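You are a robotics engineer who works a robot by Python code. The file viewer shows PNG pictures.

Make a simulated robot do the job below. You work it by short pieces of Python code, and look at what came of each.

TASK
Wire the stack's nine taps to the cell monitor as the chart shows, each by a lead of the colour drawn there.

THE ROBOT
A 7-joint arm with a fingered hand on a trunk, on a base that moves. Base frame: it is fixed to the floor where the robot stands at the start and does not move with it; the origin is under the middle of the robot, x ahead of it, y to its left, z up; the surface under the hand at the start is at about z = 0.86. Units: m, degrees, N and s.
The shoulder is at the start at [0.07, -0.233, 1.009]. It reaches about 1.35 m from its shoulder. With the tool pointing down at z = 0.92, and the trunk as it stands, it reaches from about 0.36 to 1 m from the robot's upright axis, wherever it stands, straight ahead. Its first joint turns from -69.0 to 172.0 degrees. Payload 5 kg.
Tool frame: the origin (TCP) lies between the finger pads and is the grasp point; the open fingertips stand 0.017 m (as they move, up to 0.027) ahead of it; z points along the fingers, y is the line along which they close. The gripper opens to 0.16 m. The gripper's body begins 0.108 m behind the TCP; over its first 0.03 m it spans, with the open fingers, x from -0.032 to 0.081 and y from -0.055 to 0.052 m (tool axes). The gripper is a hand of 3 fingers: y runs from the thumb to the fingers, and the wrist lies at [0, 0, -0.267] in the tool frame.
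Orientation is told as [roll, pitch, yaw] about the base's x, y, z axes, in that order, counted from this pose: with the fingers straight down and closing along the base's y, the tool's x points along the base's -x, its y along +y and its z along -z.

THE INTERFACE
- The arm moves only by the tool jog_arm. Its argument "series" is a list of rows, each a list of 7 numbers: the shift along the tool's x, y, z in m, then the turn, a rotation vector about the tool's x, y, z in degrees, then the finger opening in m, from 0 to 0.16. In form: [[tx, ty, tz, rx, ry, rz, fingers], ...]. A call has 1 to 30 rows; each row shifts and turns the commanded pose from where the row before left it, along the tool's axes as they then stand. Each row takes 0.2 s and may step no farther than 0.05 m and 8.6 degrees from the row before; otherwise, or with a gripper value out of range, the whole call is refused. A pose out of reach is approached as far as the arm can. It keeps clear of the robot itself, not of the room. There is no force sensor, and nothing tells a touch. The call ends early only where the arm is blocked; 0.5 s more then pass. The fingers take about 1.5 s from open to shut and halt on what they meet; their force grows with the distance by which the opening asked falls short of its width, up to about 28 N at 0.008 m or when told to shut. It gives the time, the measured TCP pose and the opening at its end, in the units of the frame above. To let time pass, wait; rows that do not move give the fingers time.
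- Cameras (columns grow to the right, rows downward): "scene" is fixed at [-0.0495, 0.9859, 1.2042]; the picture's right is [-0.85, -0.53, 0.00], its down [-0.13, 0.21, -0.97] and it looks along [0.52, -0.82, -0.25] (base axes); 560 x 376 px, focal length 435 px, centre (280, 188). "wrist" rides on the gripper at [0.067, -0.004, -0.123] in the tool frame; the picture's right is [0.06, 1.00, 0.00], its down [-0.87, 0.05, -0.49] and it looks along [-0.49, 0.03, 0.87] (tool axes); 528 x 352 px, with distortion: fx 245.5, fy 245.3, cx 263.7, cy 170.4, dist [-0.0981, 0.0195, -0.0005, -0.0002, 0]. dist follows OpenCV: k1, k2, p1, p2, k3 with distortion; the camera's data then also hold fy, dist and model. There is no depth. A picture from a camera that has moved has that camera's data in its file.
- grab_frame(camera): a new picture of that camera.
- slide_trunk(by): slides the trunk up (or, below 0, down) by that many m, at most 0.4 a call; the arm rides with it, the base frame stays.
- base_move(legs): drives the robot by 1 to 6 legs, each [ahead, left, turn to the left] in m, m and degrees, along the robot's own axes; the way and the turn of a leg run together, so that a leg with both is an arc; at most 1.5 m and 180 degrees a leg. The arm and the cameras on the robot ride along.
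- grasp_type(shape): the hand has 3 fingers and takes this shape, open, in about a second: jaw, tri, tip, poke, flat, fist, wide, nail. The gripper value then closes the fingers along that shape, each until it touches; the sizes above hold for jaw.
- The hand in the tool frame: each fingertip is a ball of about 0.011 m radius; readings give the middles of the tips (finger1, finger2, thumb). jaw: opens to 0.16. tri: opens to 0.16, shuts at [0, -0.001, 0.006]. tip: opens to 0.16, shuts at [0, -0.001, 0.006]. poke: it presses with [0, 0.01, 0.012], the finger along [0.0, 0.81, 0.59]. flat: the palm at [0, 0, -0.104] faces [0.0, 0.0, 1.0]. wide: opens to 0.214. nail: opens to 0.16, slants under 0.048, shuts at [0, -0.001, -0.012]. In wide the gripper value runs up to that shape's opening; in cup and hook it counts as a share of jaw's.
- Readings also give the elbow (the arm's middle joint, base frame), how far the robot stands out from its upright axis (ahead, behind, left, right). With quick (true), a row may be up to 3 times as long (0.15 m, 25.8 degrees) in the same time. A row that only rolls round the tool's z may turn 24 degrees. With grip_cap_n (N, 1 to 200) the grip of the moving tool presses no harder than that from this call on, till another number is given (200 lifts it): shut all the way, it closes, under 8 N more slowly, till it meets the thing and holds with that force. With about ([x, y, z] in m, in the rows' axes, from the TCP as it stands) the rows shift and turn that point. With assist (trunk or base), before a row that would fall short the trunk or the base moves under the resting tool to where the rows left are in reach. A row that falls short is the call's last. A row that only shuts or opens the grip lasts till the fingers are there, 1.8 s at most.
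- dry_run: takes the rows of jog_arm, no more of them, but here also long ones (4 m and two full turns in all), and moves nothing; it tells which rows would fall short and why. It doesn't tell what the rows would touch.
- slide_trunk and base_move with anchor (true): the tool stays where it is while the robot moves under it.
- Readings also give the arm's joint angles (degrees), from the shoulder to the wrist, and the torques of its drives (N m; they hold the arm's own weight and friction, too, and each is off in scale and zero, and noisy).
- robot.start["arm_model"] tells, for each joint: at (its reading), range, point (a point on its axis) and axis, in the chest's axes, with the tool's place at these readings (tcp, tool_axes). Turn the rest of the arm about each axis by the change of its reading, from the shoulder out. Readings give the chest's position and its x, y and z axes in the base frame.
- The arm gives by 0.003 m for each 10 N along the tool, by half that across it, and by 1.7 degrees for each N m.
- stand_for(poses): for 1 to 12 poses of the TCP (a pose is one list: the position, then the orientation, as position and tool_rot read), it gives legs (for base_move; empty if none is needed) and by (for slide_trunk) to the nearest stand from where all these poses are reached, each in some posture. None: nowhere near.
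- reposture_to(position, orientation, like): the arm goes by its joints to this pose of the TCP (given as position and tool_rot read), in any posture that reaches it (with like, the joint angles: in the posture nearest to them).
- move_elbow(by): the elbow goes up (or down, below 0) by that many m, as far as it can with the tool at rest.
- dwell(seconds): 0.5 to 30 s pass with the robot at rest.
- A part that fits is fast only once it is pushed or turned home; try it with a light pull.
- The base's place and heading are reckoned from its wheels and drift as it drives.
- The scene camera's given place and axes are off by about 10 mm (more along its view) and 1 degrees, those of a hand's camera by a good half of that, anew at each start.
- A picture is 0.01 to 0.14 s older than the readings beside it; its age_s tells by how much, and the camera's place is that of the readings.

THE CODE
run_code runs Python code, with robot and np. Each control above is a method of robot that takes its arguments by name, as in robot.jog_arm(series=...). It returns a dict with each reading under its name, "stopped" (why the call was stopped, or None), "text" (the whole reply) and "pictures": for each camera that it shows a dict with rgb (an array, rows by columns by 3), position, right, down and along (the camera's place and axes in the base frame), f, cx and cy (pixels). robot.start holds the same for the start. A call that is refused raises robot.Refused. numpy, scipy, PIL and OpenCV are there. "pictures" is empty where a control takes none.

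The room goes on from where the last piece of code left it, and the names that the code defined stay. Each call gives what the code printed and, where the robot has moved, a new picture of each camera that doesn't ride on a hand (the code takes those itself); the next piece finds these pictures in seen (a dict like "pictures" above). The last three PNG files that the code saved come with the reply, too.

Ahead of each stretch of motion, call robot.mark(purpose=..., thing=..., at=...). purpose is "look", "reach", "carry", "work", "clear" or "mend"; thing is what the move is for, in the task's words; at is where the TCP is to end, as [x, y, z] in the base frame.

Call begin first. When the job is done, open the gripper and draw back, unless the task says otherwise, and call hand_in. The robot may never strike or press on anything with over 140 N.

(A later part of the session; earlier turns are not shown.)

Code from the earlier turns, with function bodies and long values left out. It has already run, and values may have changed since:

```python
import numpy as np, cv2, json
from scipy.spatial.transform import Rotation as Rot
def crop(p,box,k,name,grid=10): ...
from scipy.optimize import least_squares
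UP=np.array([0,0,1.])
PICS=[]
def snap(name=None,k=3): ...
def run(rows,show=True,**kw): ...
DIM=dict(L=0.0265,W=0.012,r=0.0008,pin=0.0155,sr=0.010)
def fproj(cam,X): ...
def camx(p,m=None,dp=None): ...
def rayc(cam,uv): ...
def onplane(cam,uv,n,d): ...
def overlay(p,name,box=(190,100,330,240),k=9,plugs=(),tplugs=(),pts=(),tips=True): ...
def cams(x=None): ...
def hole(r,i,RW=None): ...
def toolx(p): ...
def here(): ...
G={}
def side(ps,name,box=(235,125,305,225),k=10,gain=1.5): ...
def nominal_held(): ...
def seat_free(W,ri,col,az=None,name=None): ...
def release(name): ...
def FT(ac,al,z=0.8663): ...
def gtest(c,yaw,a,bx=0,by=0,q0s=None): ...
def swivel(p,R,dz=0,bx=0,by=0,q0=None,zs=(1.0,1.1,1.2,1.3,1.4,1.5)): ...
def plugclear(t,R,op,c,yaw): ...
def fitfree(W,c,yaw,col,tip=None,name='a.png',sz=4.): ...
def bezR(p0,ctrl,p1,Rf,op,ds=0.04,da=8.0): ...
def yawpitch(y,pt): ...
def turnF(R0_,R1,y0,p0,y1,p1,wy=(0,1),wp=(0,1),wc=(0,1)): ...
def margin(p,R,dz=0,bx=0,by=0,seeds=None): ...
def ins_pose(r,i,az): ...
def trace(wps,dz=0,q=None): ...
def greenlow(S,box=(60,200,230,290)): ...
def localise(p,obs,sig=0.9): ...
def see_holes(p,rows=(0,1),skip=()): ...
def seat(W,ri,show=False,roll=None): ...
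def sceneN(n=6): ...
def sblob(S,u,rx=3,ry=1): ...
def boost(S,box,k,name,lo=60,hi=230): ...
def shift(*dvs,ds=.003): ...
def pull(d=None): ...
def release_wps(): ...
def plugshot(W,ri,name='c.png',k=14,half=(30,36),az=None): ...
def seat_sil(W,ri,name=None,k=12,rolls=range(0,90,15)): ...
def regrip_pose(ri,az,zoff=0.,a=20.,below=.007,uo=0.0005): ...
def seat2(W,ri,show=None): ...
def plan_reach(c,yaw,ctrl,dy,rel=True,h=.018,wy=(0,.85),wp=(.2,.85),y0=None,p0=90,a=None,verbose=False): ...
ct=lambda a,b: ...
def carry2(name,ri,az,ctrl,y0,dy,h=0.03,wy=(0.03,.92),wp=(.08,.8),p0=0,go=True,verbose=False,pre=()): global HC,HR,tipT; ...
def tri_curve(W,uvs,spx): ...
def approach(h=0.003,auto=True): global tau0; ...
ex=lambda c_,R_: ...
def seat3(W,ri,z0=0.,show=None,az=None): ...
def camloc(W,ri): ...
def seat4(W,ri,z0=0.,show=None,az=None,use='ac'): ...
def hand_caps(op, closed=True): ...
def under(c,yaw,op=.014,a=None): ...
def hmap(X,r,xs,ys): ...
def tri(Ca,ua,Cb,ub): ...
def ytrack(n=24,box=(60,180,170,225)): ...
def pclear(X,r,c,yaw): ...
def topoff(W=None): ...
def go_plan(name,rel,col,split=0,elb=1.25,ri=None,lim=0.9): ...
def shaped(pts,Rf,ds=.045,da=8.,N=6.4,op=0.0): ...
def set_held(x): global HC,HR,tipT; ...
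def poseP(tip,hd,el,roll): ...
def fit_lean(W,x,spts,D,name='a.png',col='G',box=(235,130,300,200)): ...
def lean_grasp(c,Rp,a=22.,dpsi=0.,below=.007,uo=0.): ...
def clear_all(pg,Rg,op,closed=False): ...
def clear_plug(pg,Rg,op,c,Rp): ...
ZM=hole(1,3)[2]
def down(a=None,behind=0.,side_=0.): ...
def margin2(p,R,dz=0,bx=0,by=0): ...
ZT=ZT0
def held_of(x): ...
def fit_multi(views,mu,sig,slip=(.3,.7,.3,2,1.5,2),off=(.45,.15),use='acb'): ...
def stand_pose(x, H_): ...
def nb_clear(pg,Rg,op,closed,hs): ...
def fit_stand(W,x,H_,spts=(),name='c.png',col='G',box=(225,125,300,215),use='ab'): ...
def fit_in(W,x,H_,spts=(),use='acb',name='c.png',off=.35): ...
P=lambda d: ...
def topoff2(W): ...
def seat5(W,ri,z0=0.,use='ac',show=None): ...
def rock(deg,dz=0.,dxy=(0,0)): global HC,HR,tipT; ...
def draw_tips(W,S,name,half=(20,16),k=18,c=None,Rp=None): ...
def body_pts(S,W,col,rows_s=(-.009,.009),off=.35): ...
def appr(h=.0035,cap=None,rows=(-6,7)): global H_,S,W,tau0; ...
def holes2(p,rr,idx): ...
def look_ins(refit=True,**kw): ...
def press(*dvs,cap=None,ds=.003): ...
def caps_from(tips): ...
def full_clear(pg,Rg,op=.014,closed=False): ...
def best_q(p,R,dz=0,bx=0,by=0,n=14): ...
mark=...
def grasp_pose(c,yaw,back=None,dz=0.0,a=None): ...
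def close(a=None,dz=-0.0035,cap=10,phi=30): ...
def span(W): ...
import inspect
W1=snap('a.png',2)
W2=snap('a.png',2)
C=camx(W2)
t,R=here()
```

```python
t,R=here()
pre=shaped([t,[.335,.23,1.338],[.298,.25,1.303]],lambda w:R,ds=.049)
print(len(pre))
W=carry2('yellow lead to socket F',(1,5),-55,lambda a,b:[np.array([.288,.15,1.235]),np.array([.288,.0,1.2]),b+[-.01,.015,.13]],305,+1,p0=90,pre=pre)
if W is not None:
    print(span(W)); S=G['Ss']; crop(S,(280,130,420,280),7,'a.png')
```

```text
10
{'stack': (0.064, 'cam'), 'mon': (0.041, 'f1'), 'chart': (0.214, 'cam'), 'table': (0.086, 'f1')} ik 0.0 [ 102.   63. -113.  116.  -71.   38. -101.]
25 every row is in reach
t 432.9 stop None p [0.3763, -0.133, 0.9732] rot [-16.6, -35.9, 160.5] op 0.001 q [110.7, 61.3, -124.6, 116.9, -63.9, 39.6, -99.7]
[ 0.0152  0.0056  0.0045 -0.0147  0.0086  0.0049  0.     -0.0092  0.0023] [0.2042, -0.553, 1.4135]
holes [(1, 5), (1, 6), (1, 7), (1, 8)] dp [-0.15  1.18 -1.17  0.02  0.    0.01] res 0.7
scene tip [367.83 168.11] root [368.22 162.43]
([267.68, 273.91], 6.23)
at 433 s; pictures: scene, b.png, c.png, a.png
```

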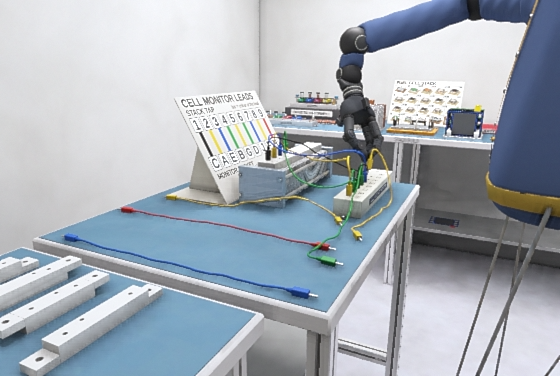

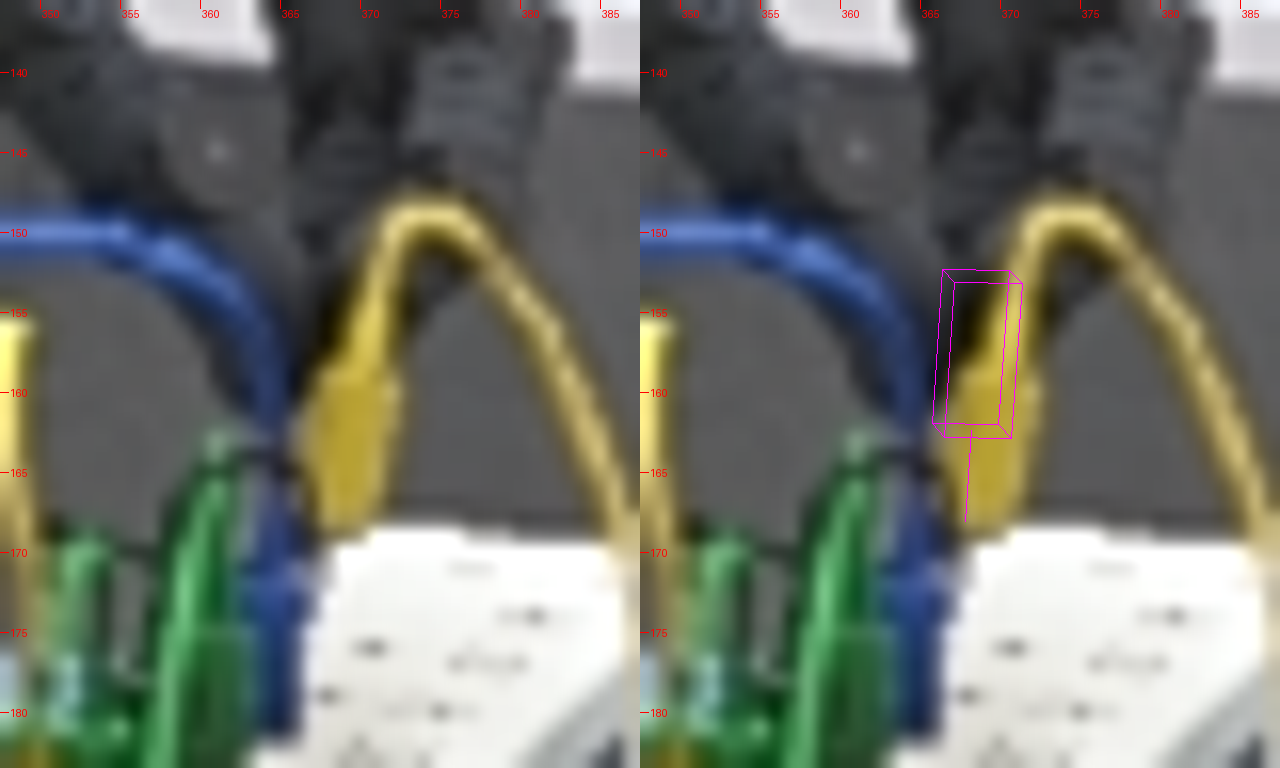

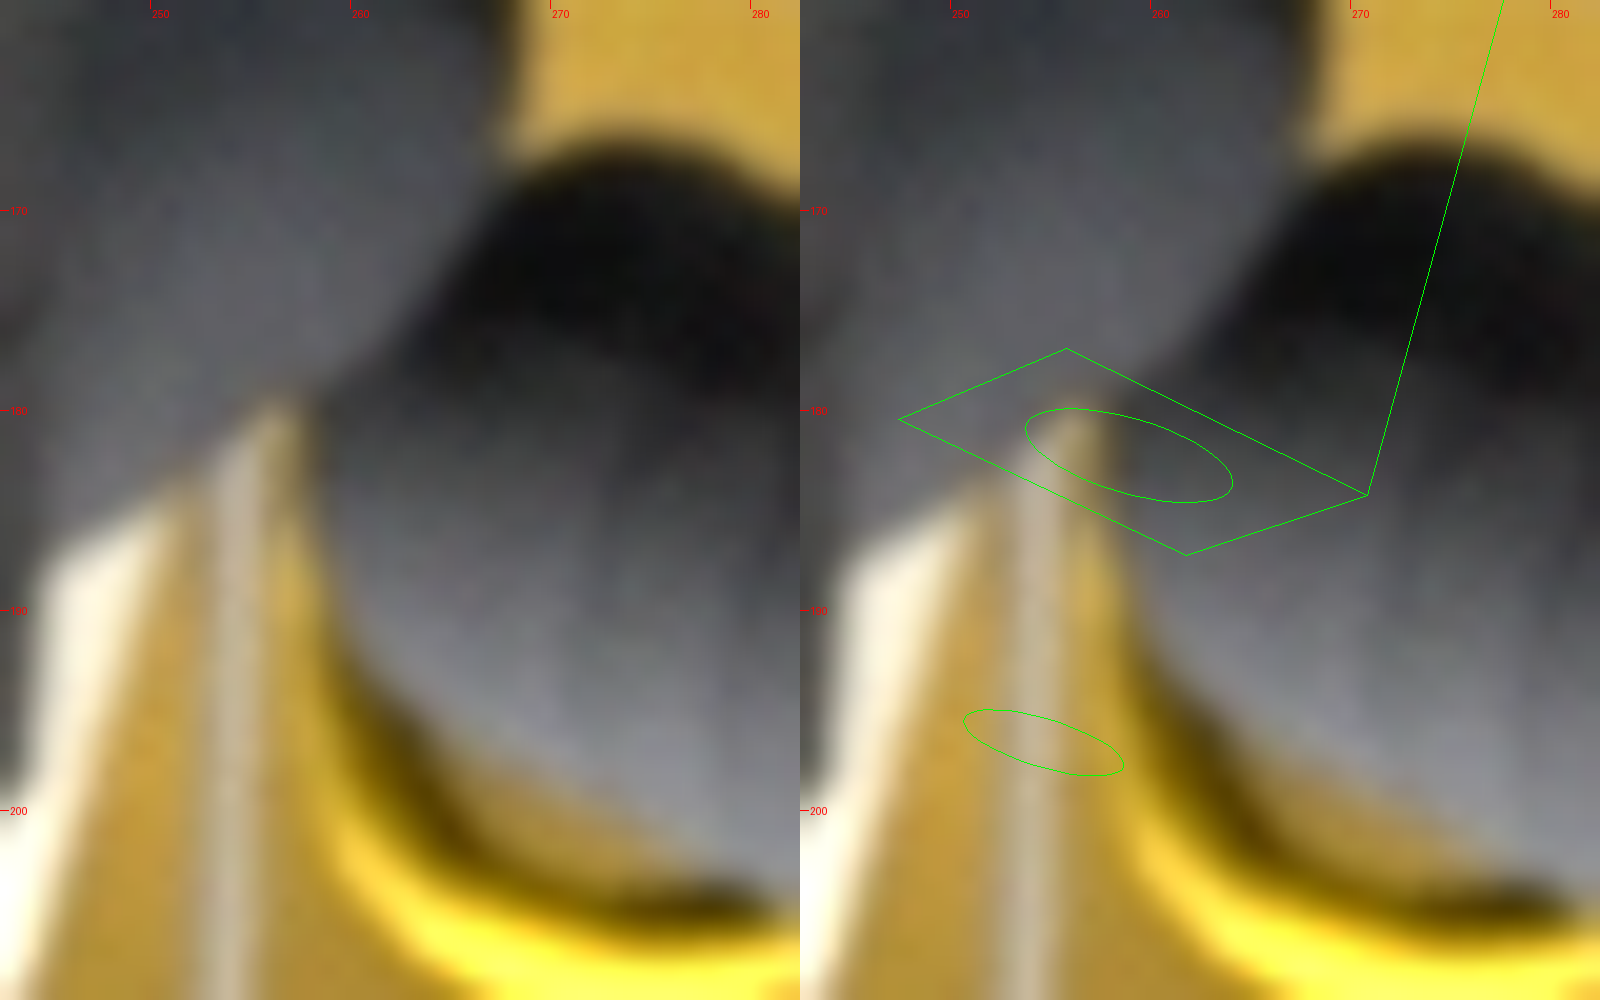

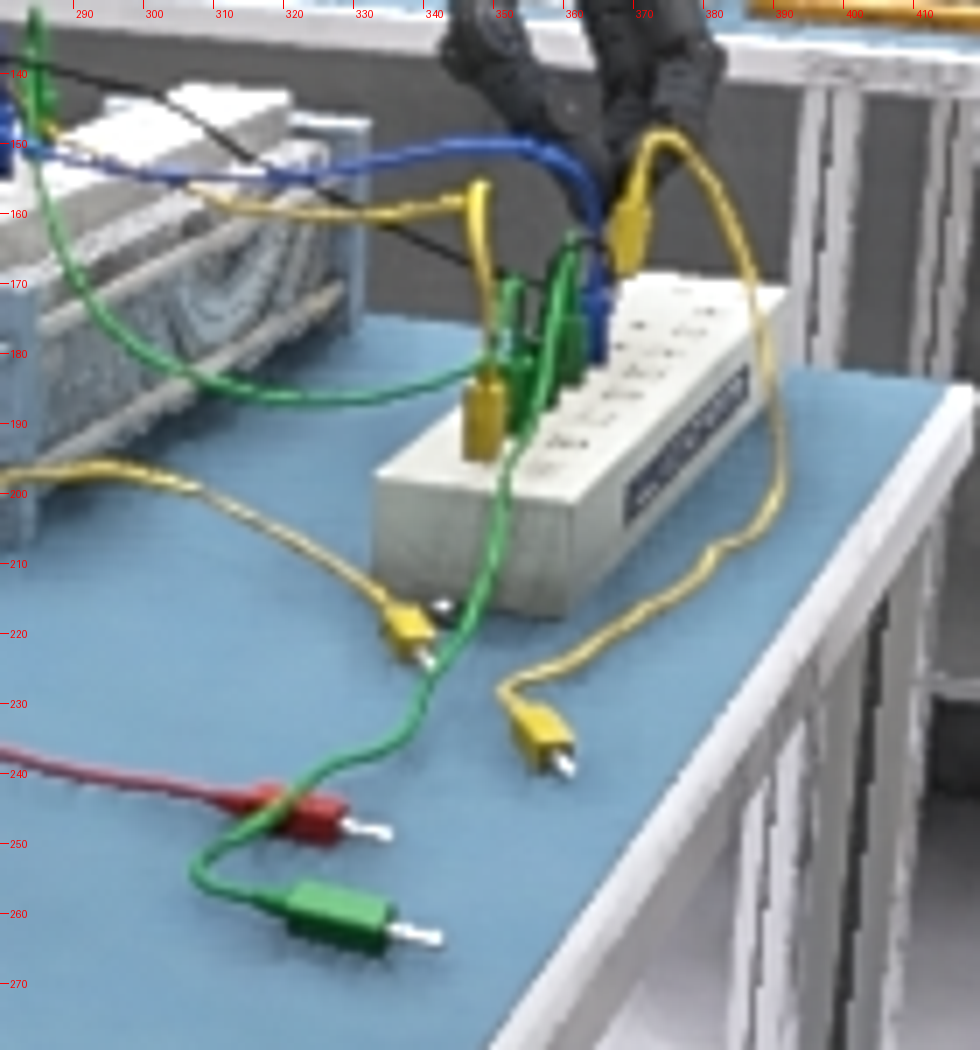

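```python
W3=snap(); crop(np.clip(W3['rgb']*1.3,0,255).astype(np.uint8),(170,0,370,260),5,'a.png',grid=20)
S=sceneN(3); crop(S,(345,135,395,190),20,'b.png',grid=5)
print(np.ravel(W3['tips']),W3['op'])
crop(W3,(0,0,528,352),2,'c.png',grid=20)
```

```text
[ 0.0152  0.0056  0.0045 -0.0147  0.0086  0.0049  0.     -0.0092  0.0023] 0.001
at 433 s; pictures: a.png, b.png, c.png
```

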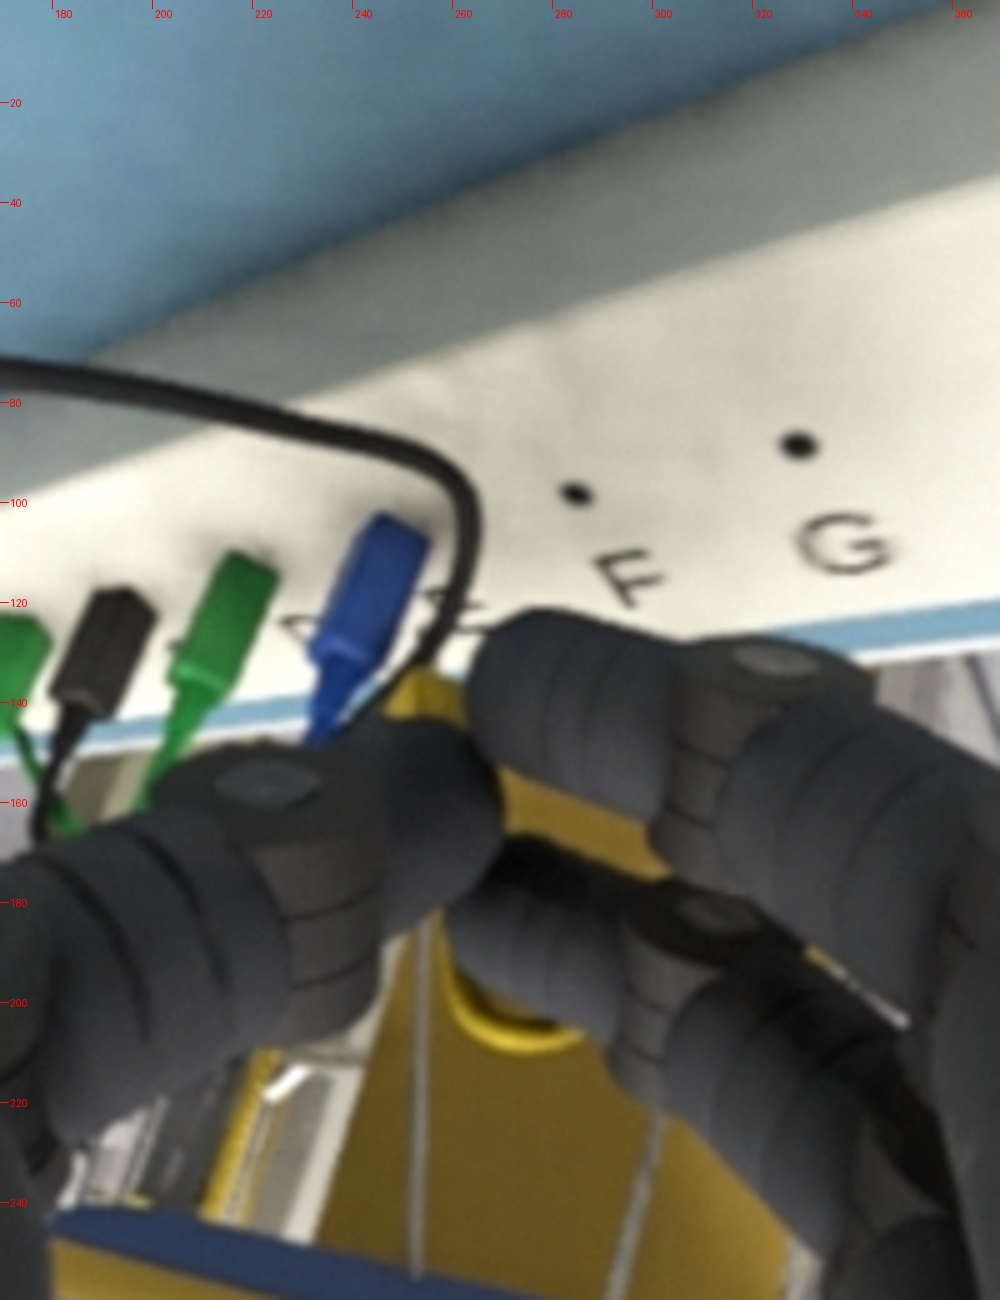

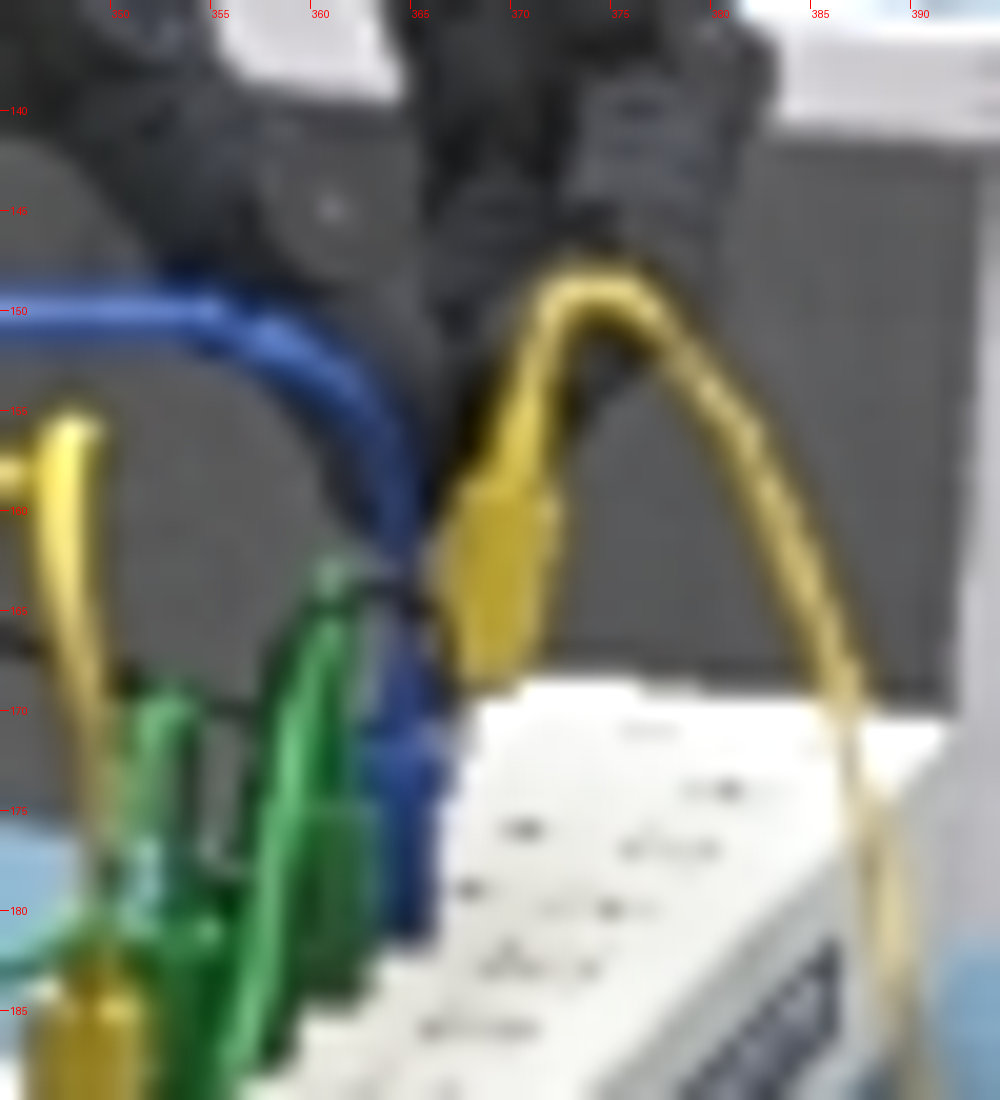

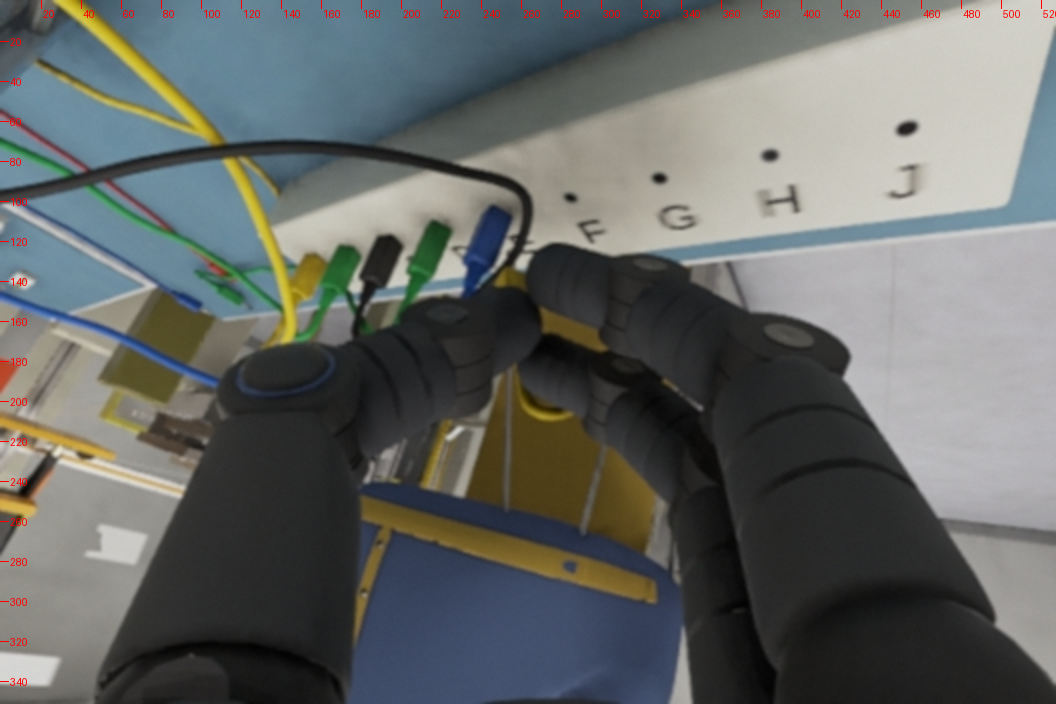

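```python
Ws=[snap() for _ in range(3)]; Wm=dict(Ws[-1]); Wm['rgb']=np.mean([w['rgb'].astype(float) for w in Ws],0).round().astype(np.uint8)
localise(Wm,holes2(Wm,1,range(9)))
crop((255*np.clip(Wm['rgb']/255.*1.5,0,1)**.7).astype(np.uint8),(232,105,282,160),20,'a.png',grid=5)
C=camx(Wm); print(C[0], hole(1,5))
for uv in ((253,133),(256,135),(262,137),(247,142)):
    d=np.ravel(rayc(C,np.array(uv,float))); X=C[0]+np.linspace(.1,.25,600)[:,None]*d/np.linalg.norm(d); U=fproj(cams(),X)
    for us in (366.5,368,370):
        i=np.abs(U[:,0]+.4-us).argmin(); print(uv,us,((X[i]-hole(1,5))*1e3).round(1),U[i].round(1),end=' | ')
    i=np.abs(U[:,1]-168.7).argmin(); print('v',((X[i]-hole(1,5))*1e3).round(1),U[i].round(1))
t,R=toolx(Wm); T=np.array(Wm['tips']); print(((t+T@R.T-hole(1,5))*1e3).round(1), fproj(cams(),t+T@R.T).round(1))
```

```text
holes [(1, 5), (1, 6), (1, 7), (1, 8)] dp [-0.03  1.33 -1.12  0.02  0.    0.01] res 0.6
[ 0.4851 -0.2051  1.0332] [ 0.3607 -0.123   0.9051]
(253, 133) 366.5 [-1.7 20.  30.5] [366.1 169.4] | (253, 133) 368 [-8.4 25.4 25.3] [367.6 171.9] | (253, 133) 370 [-17.4  32.7  18.3] [369.6 175.4] | v [ 0.1 18.5 31.9] [365.7 168.7]
(256, 135) 366.5 [ 0.6 14.8 34.3] [366.1 167.6] | (256, 135) 368 [-6.  20.  29.2] [367.6 170. ] | (256, 135) 370 [-15.   27.   22.4] [369.6 173.4] | v [-2.5 17.2 31.9] [366.8 168.7]
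(262, 137) 366.5 [ 4.3  6.2 39.1] [366.1 165.1] | (262, 137) 368 [-2.3 11.1 34.2] [367.6 167.4] | (262, 137) 370 [-10.9  17.4  27.8] [369.6 170.6] | v [-5.7 13.6 31.7] [368.4 168.7]
(247, 142) 366.5 [-2.5 23.2 38.1] [366.1 166.9] | (247, 142) 368 [-9.3 28.9 33.3] [367.6 169.3] | (247, 142) 370 [-18.2  36.3  27. ] [369.6 172.6] | v [-7.6 27.5 34.5] [367.2 168.7]
[[ 22.5 -16.3  53.6]
 [ -2.  -10.6  70.1]
 [ 18.9  -0.7  67.7]] [[363.3 157.7]
 [371.2 153.2]
 [362.7 153.8]]
at 433 s; pictures: a.png
```

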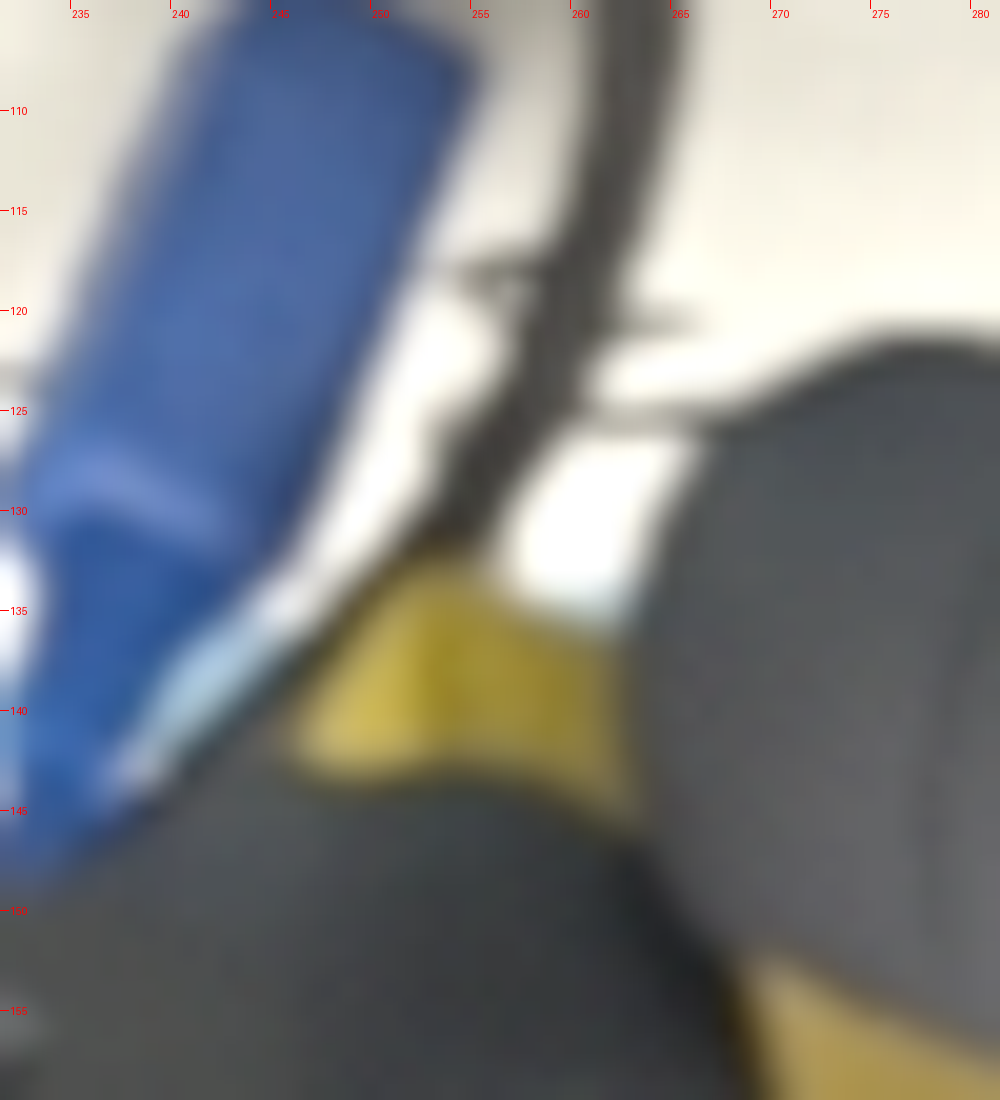

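```python
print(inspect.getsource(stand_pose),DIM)
t,R=here(); mark('mend','yellow plug slipped above socket F',t)
r=run([[0,0,0,0,0,0,.024]],False)
W4=snap(); localise(W4,holes2(W4,1,range(9))); print(np.ravel(W4['tips']))
crop((255*np.clip(W4['rgb']/255.*1.3,0,1)**.8).astype(np.uint8),(210,90,320,220),8,'a.png',grid=10)
S4=sceneN(3); crop(S4,(345,135,395,190),20,'b.png',grid=5)
```

```text
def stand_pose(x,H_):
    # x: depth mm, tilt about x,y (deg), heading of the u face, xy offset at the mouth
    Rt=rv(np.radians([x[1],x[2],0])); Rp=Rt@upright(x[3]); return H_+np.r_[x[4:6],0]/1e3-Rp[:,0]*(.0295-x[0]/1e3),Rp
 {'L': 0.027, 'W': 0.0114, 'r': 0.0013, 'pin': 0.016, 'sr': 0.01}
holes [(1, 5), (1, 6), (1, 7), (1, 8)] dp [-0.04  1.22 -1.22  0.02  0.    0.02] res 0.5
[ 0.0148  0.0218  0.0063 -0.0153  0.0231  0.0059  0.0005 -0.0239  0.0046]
at 435 s; pictures: scene, a.png, b.png
```

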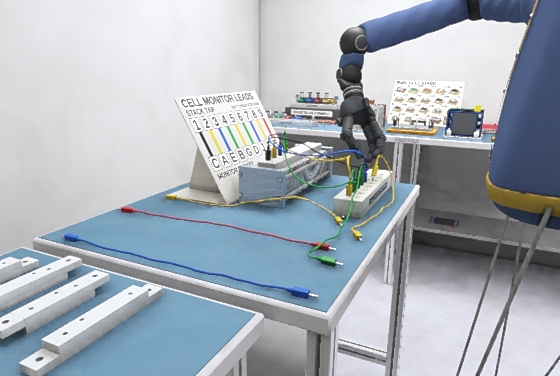

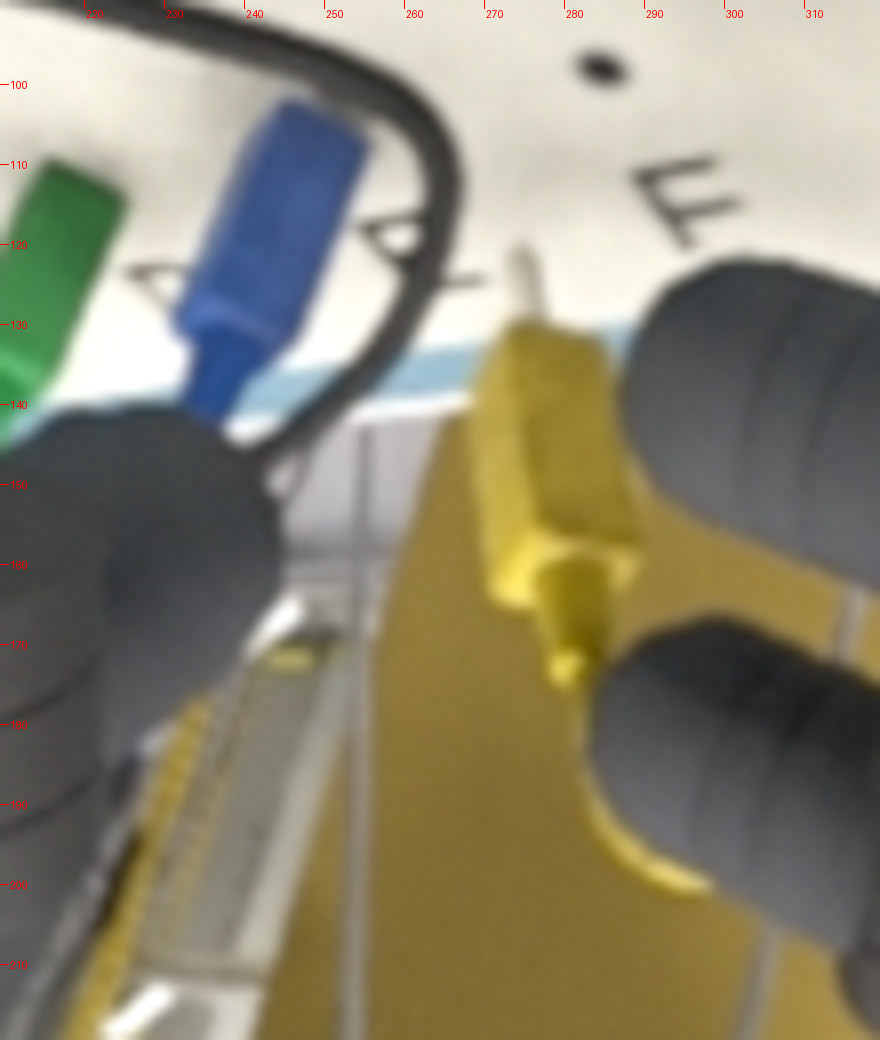

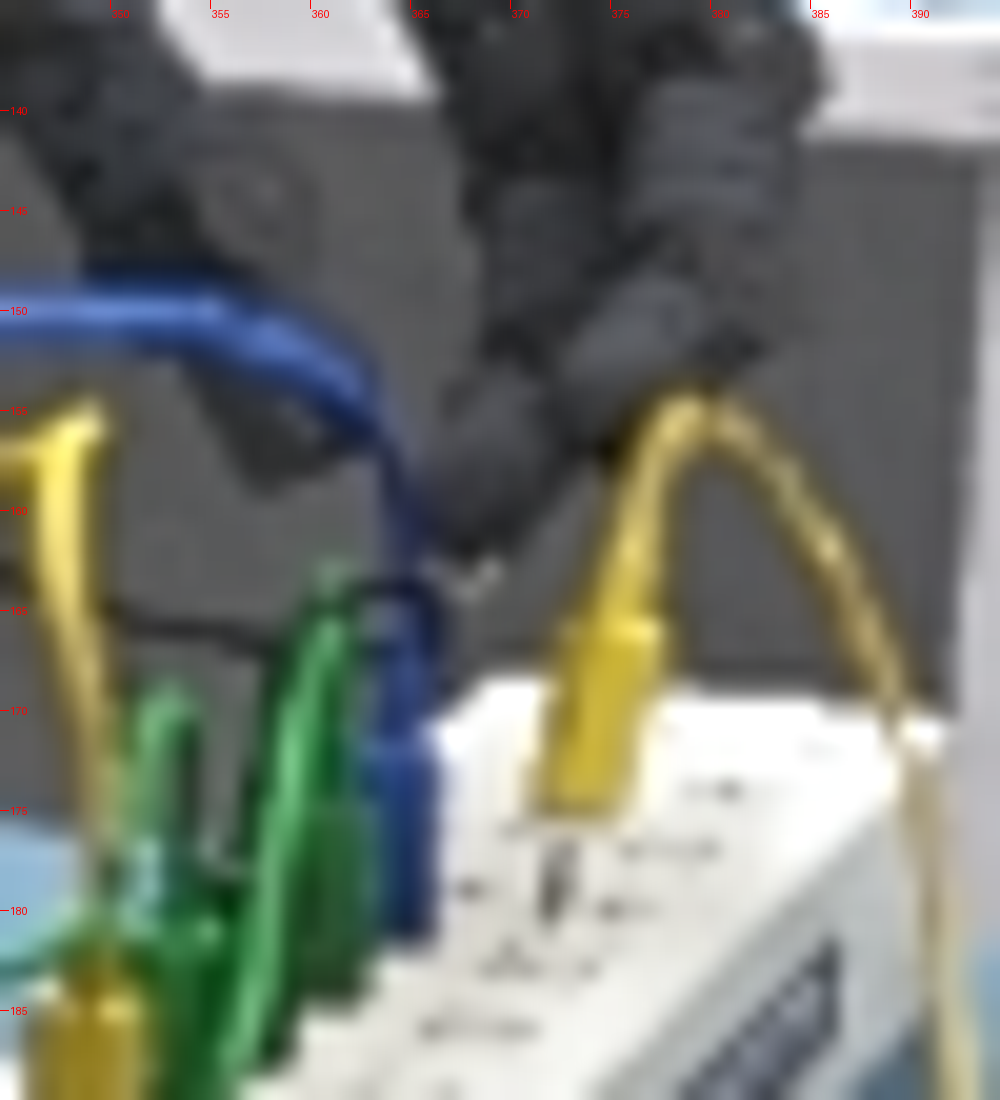

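```python
Ws=[snap() for _ in range(3)]; W4=dict(Ws[-1]); W4['rgb']=np.mean([w['rgb'].astype(float) for w in Ws],0).round().astype(np.uint8)
localise(W4,holes2(W4,1,range(9))); PICS[-1]['dp']=W4['dp']
C=camx(W4); Ht=np.ravel(onplane(C,[(274.5,120.5)],UP,ZM+.001)); print((Ht-hole(1,5))*1e3, fproj(cams(),Ht)); Ht[2]=ZM
# first guess from points
def f(x):
    c_,Rp=stand_pose(np.r_[0,x[:2],-55,x[2:]],Ht); P=lambda s:c_+Rp[:,0]*s
    return np.r_[fproj(C,P(.0285))[0]-(274.5,120.5),fproj(C,P(-.0235))[0]-(281.5,172.5),(fproj(C,P(-.0135))[0]-(280.5,161))*.5,(fproj(cams(),P(-.0135))[0]+[.4,0]-(375.3,166.2))*2,(fproj(cams(),P(.0135))[0]+[.4,0]-(373.3,175.3))*2,x[2:]*.3]
o=least_squares(f,np.zeros(4)); print(o.x.round(1),o.fun.round(1))
x=fit_stand(W4,np.r_[0,o.x[:2],-55,o.x[2:]],Ht,spts=[(-.0135,np.array((375.3,166.2))),(.0135,np.array((373.3,175.3)))],col='Y',box=(250,105,310,190))
cP,RP=stand_pose(x,Ht); print((cP-hole(1,5))*1e3,RP.round(2))
t,R=toolx(W4); T=np.array(W4['tips']); print(((t+T@R.T-cP)@RP*1e3).round(1))
```

```text
holes [(1, 5), (1, 6), (1, 7), (1, 8)] dp [-0.07  1.21 -1.24  0.03  0.    0.03] res 0.6
[-23.9759  19.4407   1.    ] [[373.286  181.0109]]
[19.4 -3.4  2.1 -0.6] [ 0.  -1.6 -1.  -2.2 -0.6 -0.8  2.9 -0.8  2.2  0.4  0.6 -0.2]
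[-0.2 24.4  5.8 -1.8  0.5 -3.3] +- [0.7 0.9 1.1 4.2 0.7 0.8] 55 19 1.92
[-20.5354   3.9165  26.929 ] [[-0.1   0.05  0.99]
 [ 0.41  0.91 -0.01]
 [-0.91  0.41 -0.11]]
[[-36.8 -19.4  31.6]
 [-47.6  -7.2   6.3]
 [-39.   27.7  40.6]]
at 435 s; pictures: c.png
```

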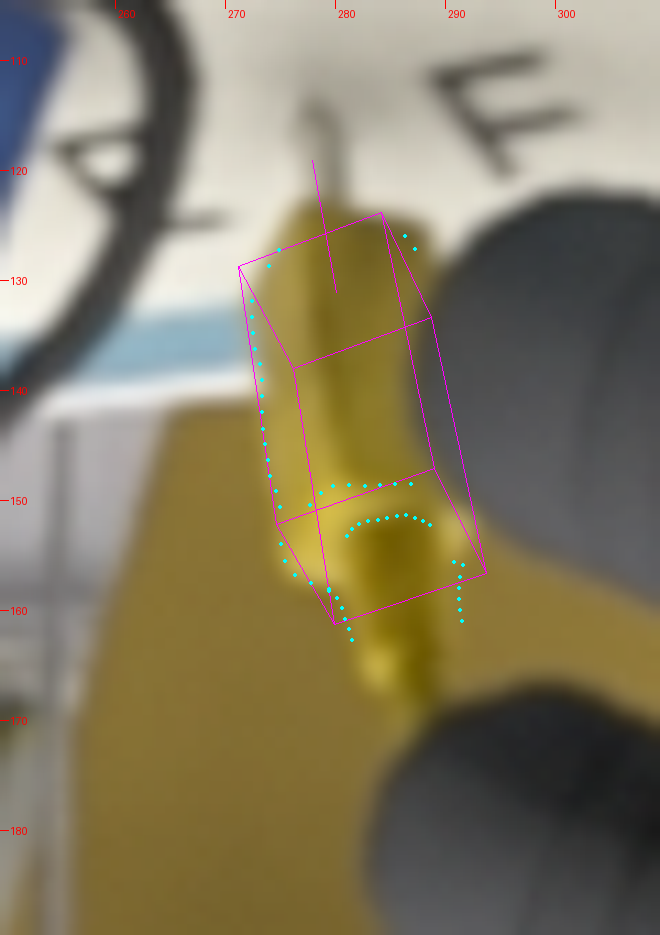

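```python
Ws=[snap() for _ in range(3)]; W5=dict(Ws[-1]); W5['rgb']=np.mean([w['rgb'].astype(float) for w in Ws],0).round().astype(np.uint8)
localise(W5,holes2(W5,1,range(9))); PICS[-1]['dp']=W5['dp']
side([W4,Ws[0],Ws[2]],'a.png',box=(260,100,305,190),k=10,gain=1.3)
S5=sceneN(3); crop(S5,(355,145,395,190),24,'b.png',grid=5)
```

```text
holes [(1, 5), (1, 6), (1, 7), (1, 8)] dp [-0.06  1.21 -1.23  0.03  0.    0.03] res 0.6
at 435 s; pictures: a.png, b.png
```

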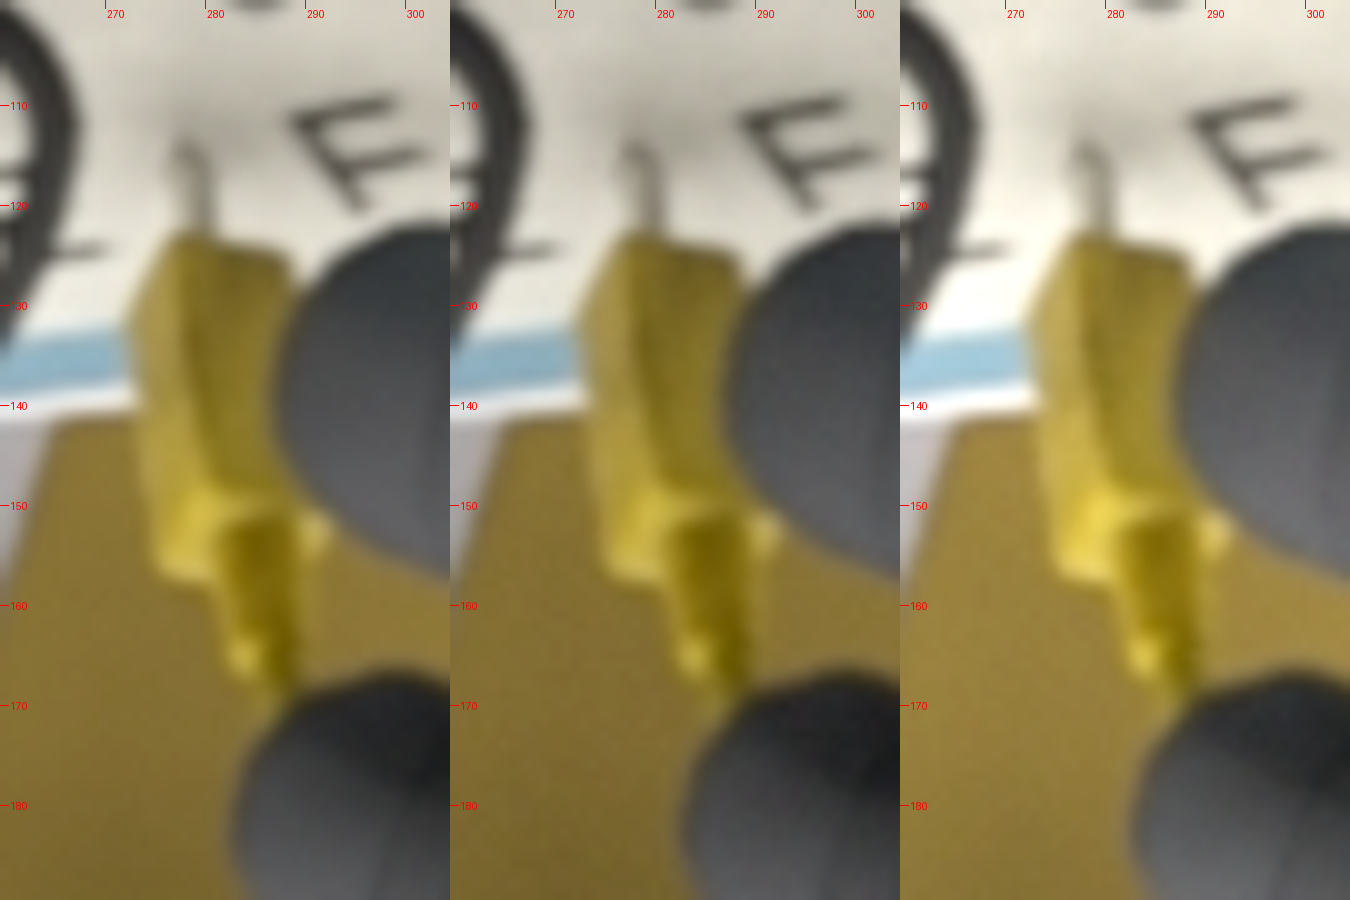

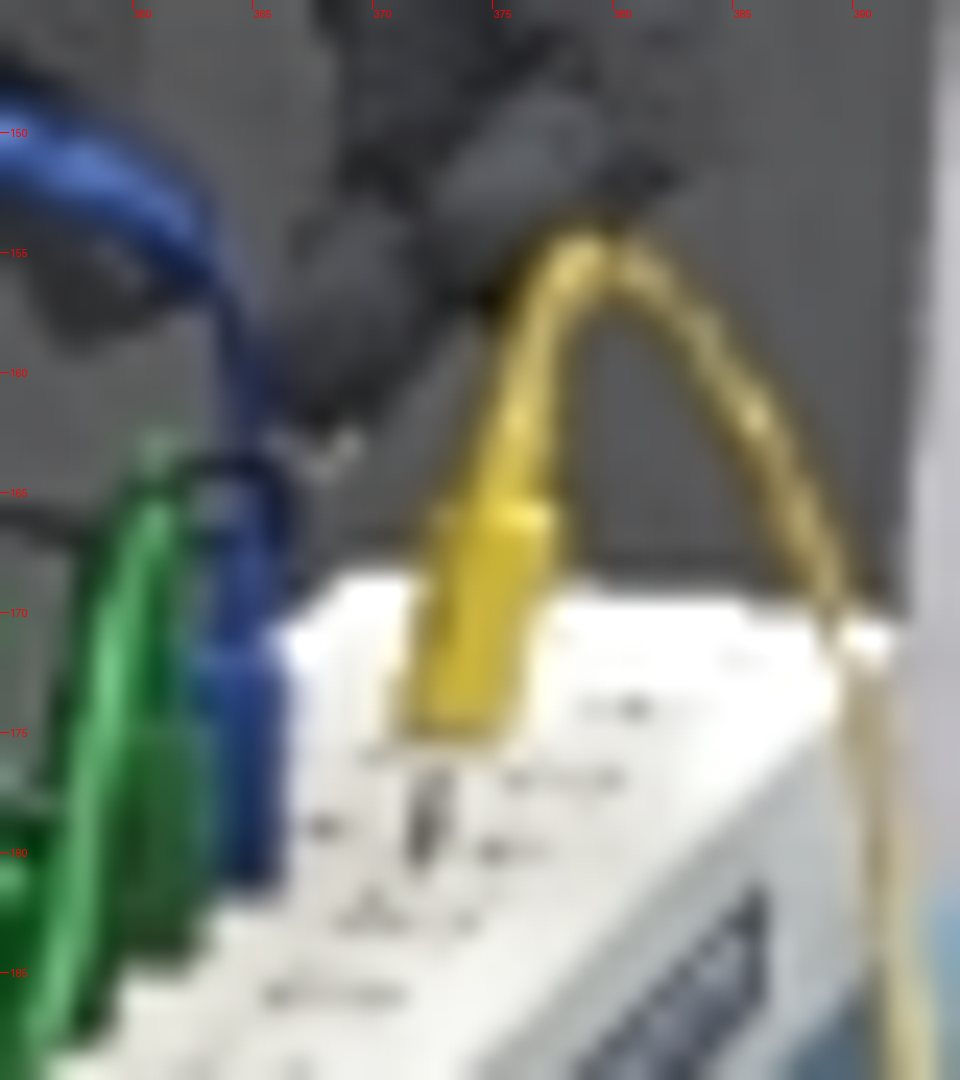

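```python
C=camx(W5); Ht=np.ravel(onplane(C,[(278,114.5)],UP,ZM+.0015)); print((Ht-hole(1,5))*1e3, fproj(cams(),Ht)); Ht[2]=ZM
def f(x):
    c_,Rp=stand_pose(np.r_[0,x[:2],x[4],x[2:4]],Ht); P=lambda s,a=0,b=0:c_+Rp@[s,a*.0051,b*.0051]
    return np.r_[fproj(C,P(.028))[0]-(278,114.5),fproj(C,P(-.0235))[0]-(286,166),
      fproj(C,P(.013,1,1))[0]-(277.7,123),fproj(C,P(.013,-1,1))[0]-(288,125.5),fproj(C,P(-.013,1,1))[0]-(281,149),fproj(C,P(-.013,1,-1))[0]-(276,156.5),fproj(C,P(-.013,-1,1))[0]-(292,151.5),
      (fproj(cams(),P(-.0135))[0]+[.4,0]-(375.3,166.2))*2,(fproj(cams(),P(.0135))[0]+[.4,0]-(373.4,175.0))*2,(fproj(cams(),P(.028))[0]+[.4,0]-(372.1,180.2))*2,x[2:4]*.3]
o=least_squares(f,np.r_[20,0,0,0,-55]); print(o.x.round(1),o.fun.round(1))
x=np.r_[0,o.x[:2],o.x[4],o.x[2:4]]
cP,RP=stand_pose(x,Ht); print((cP-hole(1,5))*1e3,RP.round(2))
overlay(W5,'c.png',box=np.array((255,100,315,185)),k=12,plugs=[(cP,RP)],tips=False)
t,R=toolx(W5); T=np.array(W5['tips']); print(((t+T@R.T-cP)@RP*1e3).round(1))
for dpsi in (0,-15,-30,15):
  for a in (25,30):
    pg,Rg=lean_grasp(cP,RP,a=a,dpsi=dpsi,below=.005,uo=0.)
    print(dpsi,a,(pg-t).round(3),np.degrees(Rot.from_matrix(R.T@Rg).magnitude()).round(),nb_clear(pg,Rg,.022,False,[(1,4)]),full_clear(pg,Rg,.022),margin2(pg,Rg))
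```

```text
[-16.1064  12.4468   1.5   ] [[371.4712 179.8821]]
[ 21.4  -2.1  -0.7   1.1 -48.9] [-0.3  0.5 -0.1 -0.2 -0.7 -0.2  0.3  0.   0.1  0.1 -0.9  0.4  1.2 -0.   0.4 -1.9 -0.3 -0.3 -0.1 -0.4 -0.2  0.3]
[-17.8216   2.8375  27.4541] [[ 0.04  0.75  0.66]
 [ 0.36  0.61 -0.71]
 [-0.93  0.27 -0.25]]
[[-30.4   9.7  37.9]
 [-45.1   1.   13.1]
 [-33.6  49.2  11. ]]
0 25 [-0.025  0.006 -0.031] 22.0 {(1, 4): [9.8, 5.0, 4.5], 'body': 3.0} {'stack': 74, 'mon': 4, 'chart': 239, 'plugs': 5} (21, [77, 75, -89, 122, -63, 29, -117])
0 30 [-0.025  0.006 -0.032] 23.0 {(1, 4): [10.3, 5.5, 4.8], 'body': -0.4} {'stack': 64, 'mon': 1, 'chart': 229, 'plugs': 5} (21, [77, 74, -90, 119, -63, 35, -119])
-15 25 [-0.024  0.008 -0.03 ] 31.0 {(1, 4): [9.6, 3.8, 2.2], 'body': 5.2} {'stack': 70, 'mon': 6, 'chart': 231, 'plugs': 3} (17, [86, 71, -97, 121, -67, 30, -130])
-15 30 [-0.024  0.008 -0.031] 32.0 {(1, 4): [10.1, 4.2, 2.6], 'body': 1.8} {'stack': 58, 'mon': 3, 'chart': 220, 'plugs': 4} (17, [87, 70, -100, 118, -67, 35, -132])
-30 25 [-0.025  0.01  -0.029] 44.0 {(1, 4): [10.8, 5.5, 1.8], 'body': 7.7} {'stack': 75, 'mon': 8, 'chart': 230, 'plugs': 5} (15, [93, 67, -105, 121, -69, 30, -142])
-30 30 [-0.024  0.01  -0.03 ] 44.0 {(1, 4): [11.2, 5.8, 1.7], 'body': 4.9} {'stack': 62, 'mon': 6, 'chart': 219, 'plugs': 5} (15, [95, 65, -108, 118, -69, 35, -144])
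15 25 [-0.026  0.004 -0.032] 21.0 {(1, 4): [11.5, 8.8, 9.4], 'body': 2.0} {'stack': 88, 'mon': 3, 'chart': 253, 'plugs': 9} (20, [68, 79, -81, 124, -58, 28, -103])
15 30 [-0.026  0.004 -0.033] 23.0 {(1, 4): [12.0, 9.3, 9.7], 'body': -1.5} {'stack': 81, 'mon': 0, 'chart': 245, 'plugs': 10} (22, [66, 79, -81, 122, -56, 33, -105])
at 435 s; pictures: c.png
```

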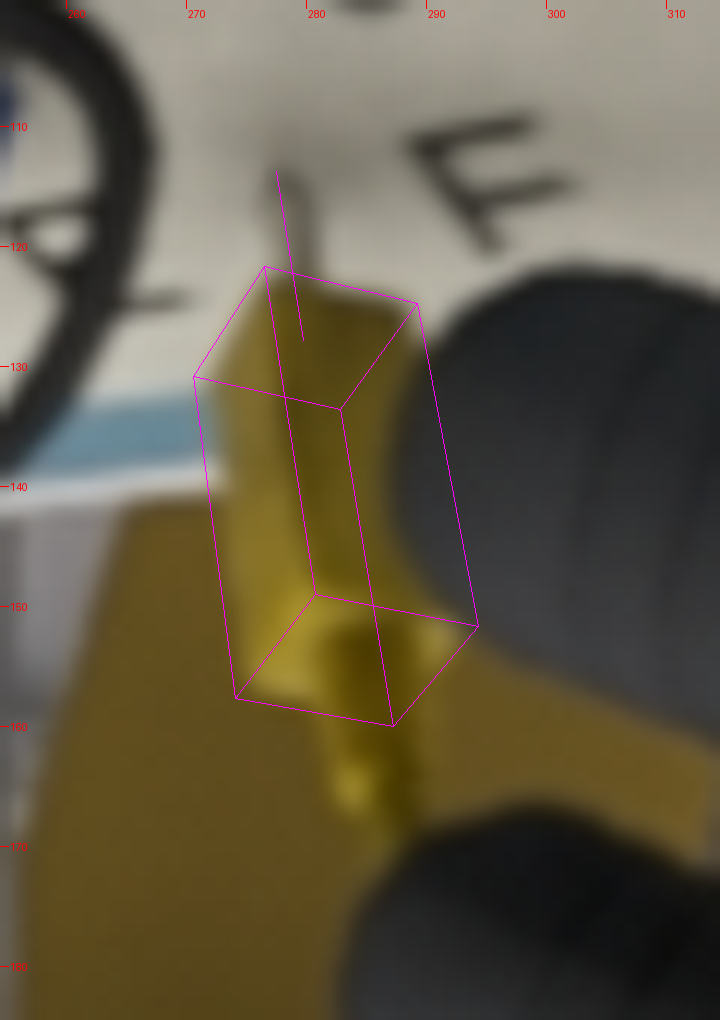

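```python
crop((255*np.clip(W5['rgb']/255.*1.5,0,1)**.8).astype(np.uint8),(260,140,380,230),9,'a.png',grid=10)
t,R=toolx(W5); T=np.array(W5['tips']); print(fproj(cams(),t+T@R.T).round(1))
# cable continued along the plug axis, bent to the side seen in the scene picture
Sc=caps_from(T); X=t+Sc[:,:3]@R.T
for uv in ((376.3,162),(377.3,157.5),(378.5,155),(381,155),(383.5,158)):
    d=np.ravel(rayc(cams(),np.array(uv)-[.4,0])); d/=np.linalg.norm(d); L=np.linspace(1.15,1.28,131); Y=cams()[0]+L[:,None]*d
    dist=(np.linalg.norm(Y[:,None]-X[None],axis=2)-Sc[:,3]).min(1)
    i=np.abs((Y-cP)@RP[:,2]).argmin()
    print(uv,'at u=0',((Y[i]-cP)@RP*1e3).round(),'finger gap',(dist[i]*1e3).round(1),fproj(camx(W5),Y[i]).round(), 'u=-5', (dist[i-5]*1e3).round(1),fproj(camx(W5),Y[i-5]).round())
```

```text
[[367.9 159. ]
 [375.5 154.2]
 [358.7 153.9]]
(376.3, 162) at u=0 [-23.  -0.   0.] finger gap 15.7 [[286. 165.]] u=-5 18.7 [[281. 167.]]
(377.3, 157.5) at u=0 [-35.  -0.   0.] finger gap 5.8 [[289. 180.]] u=-5 9.9 [[283. 181.]]
(378.5, 155) at u=0 [-43.  -2.  -0.] finger gap 3.5 [[292. 189.]] u=-5 8.0 [[286. 191.]]
(381, 155) at u=0 [-45.  -9.  -0.] finger gap 6.2 [[301. 193.]] u=-5 9.2 [[295. 194.]]
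(383.5, 158) at u=0 [-38. -18.   0.] finger gap 13.5 [[311. 186.]] u=-5 15.1 [[305. 188.]]
at 435 s; pictures: a.png
```

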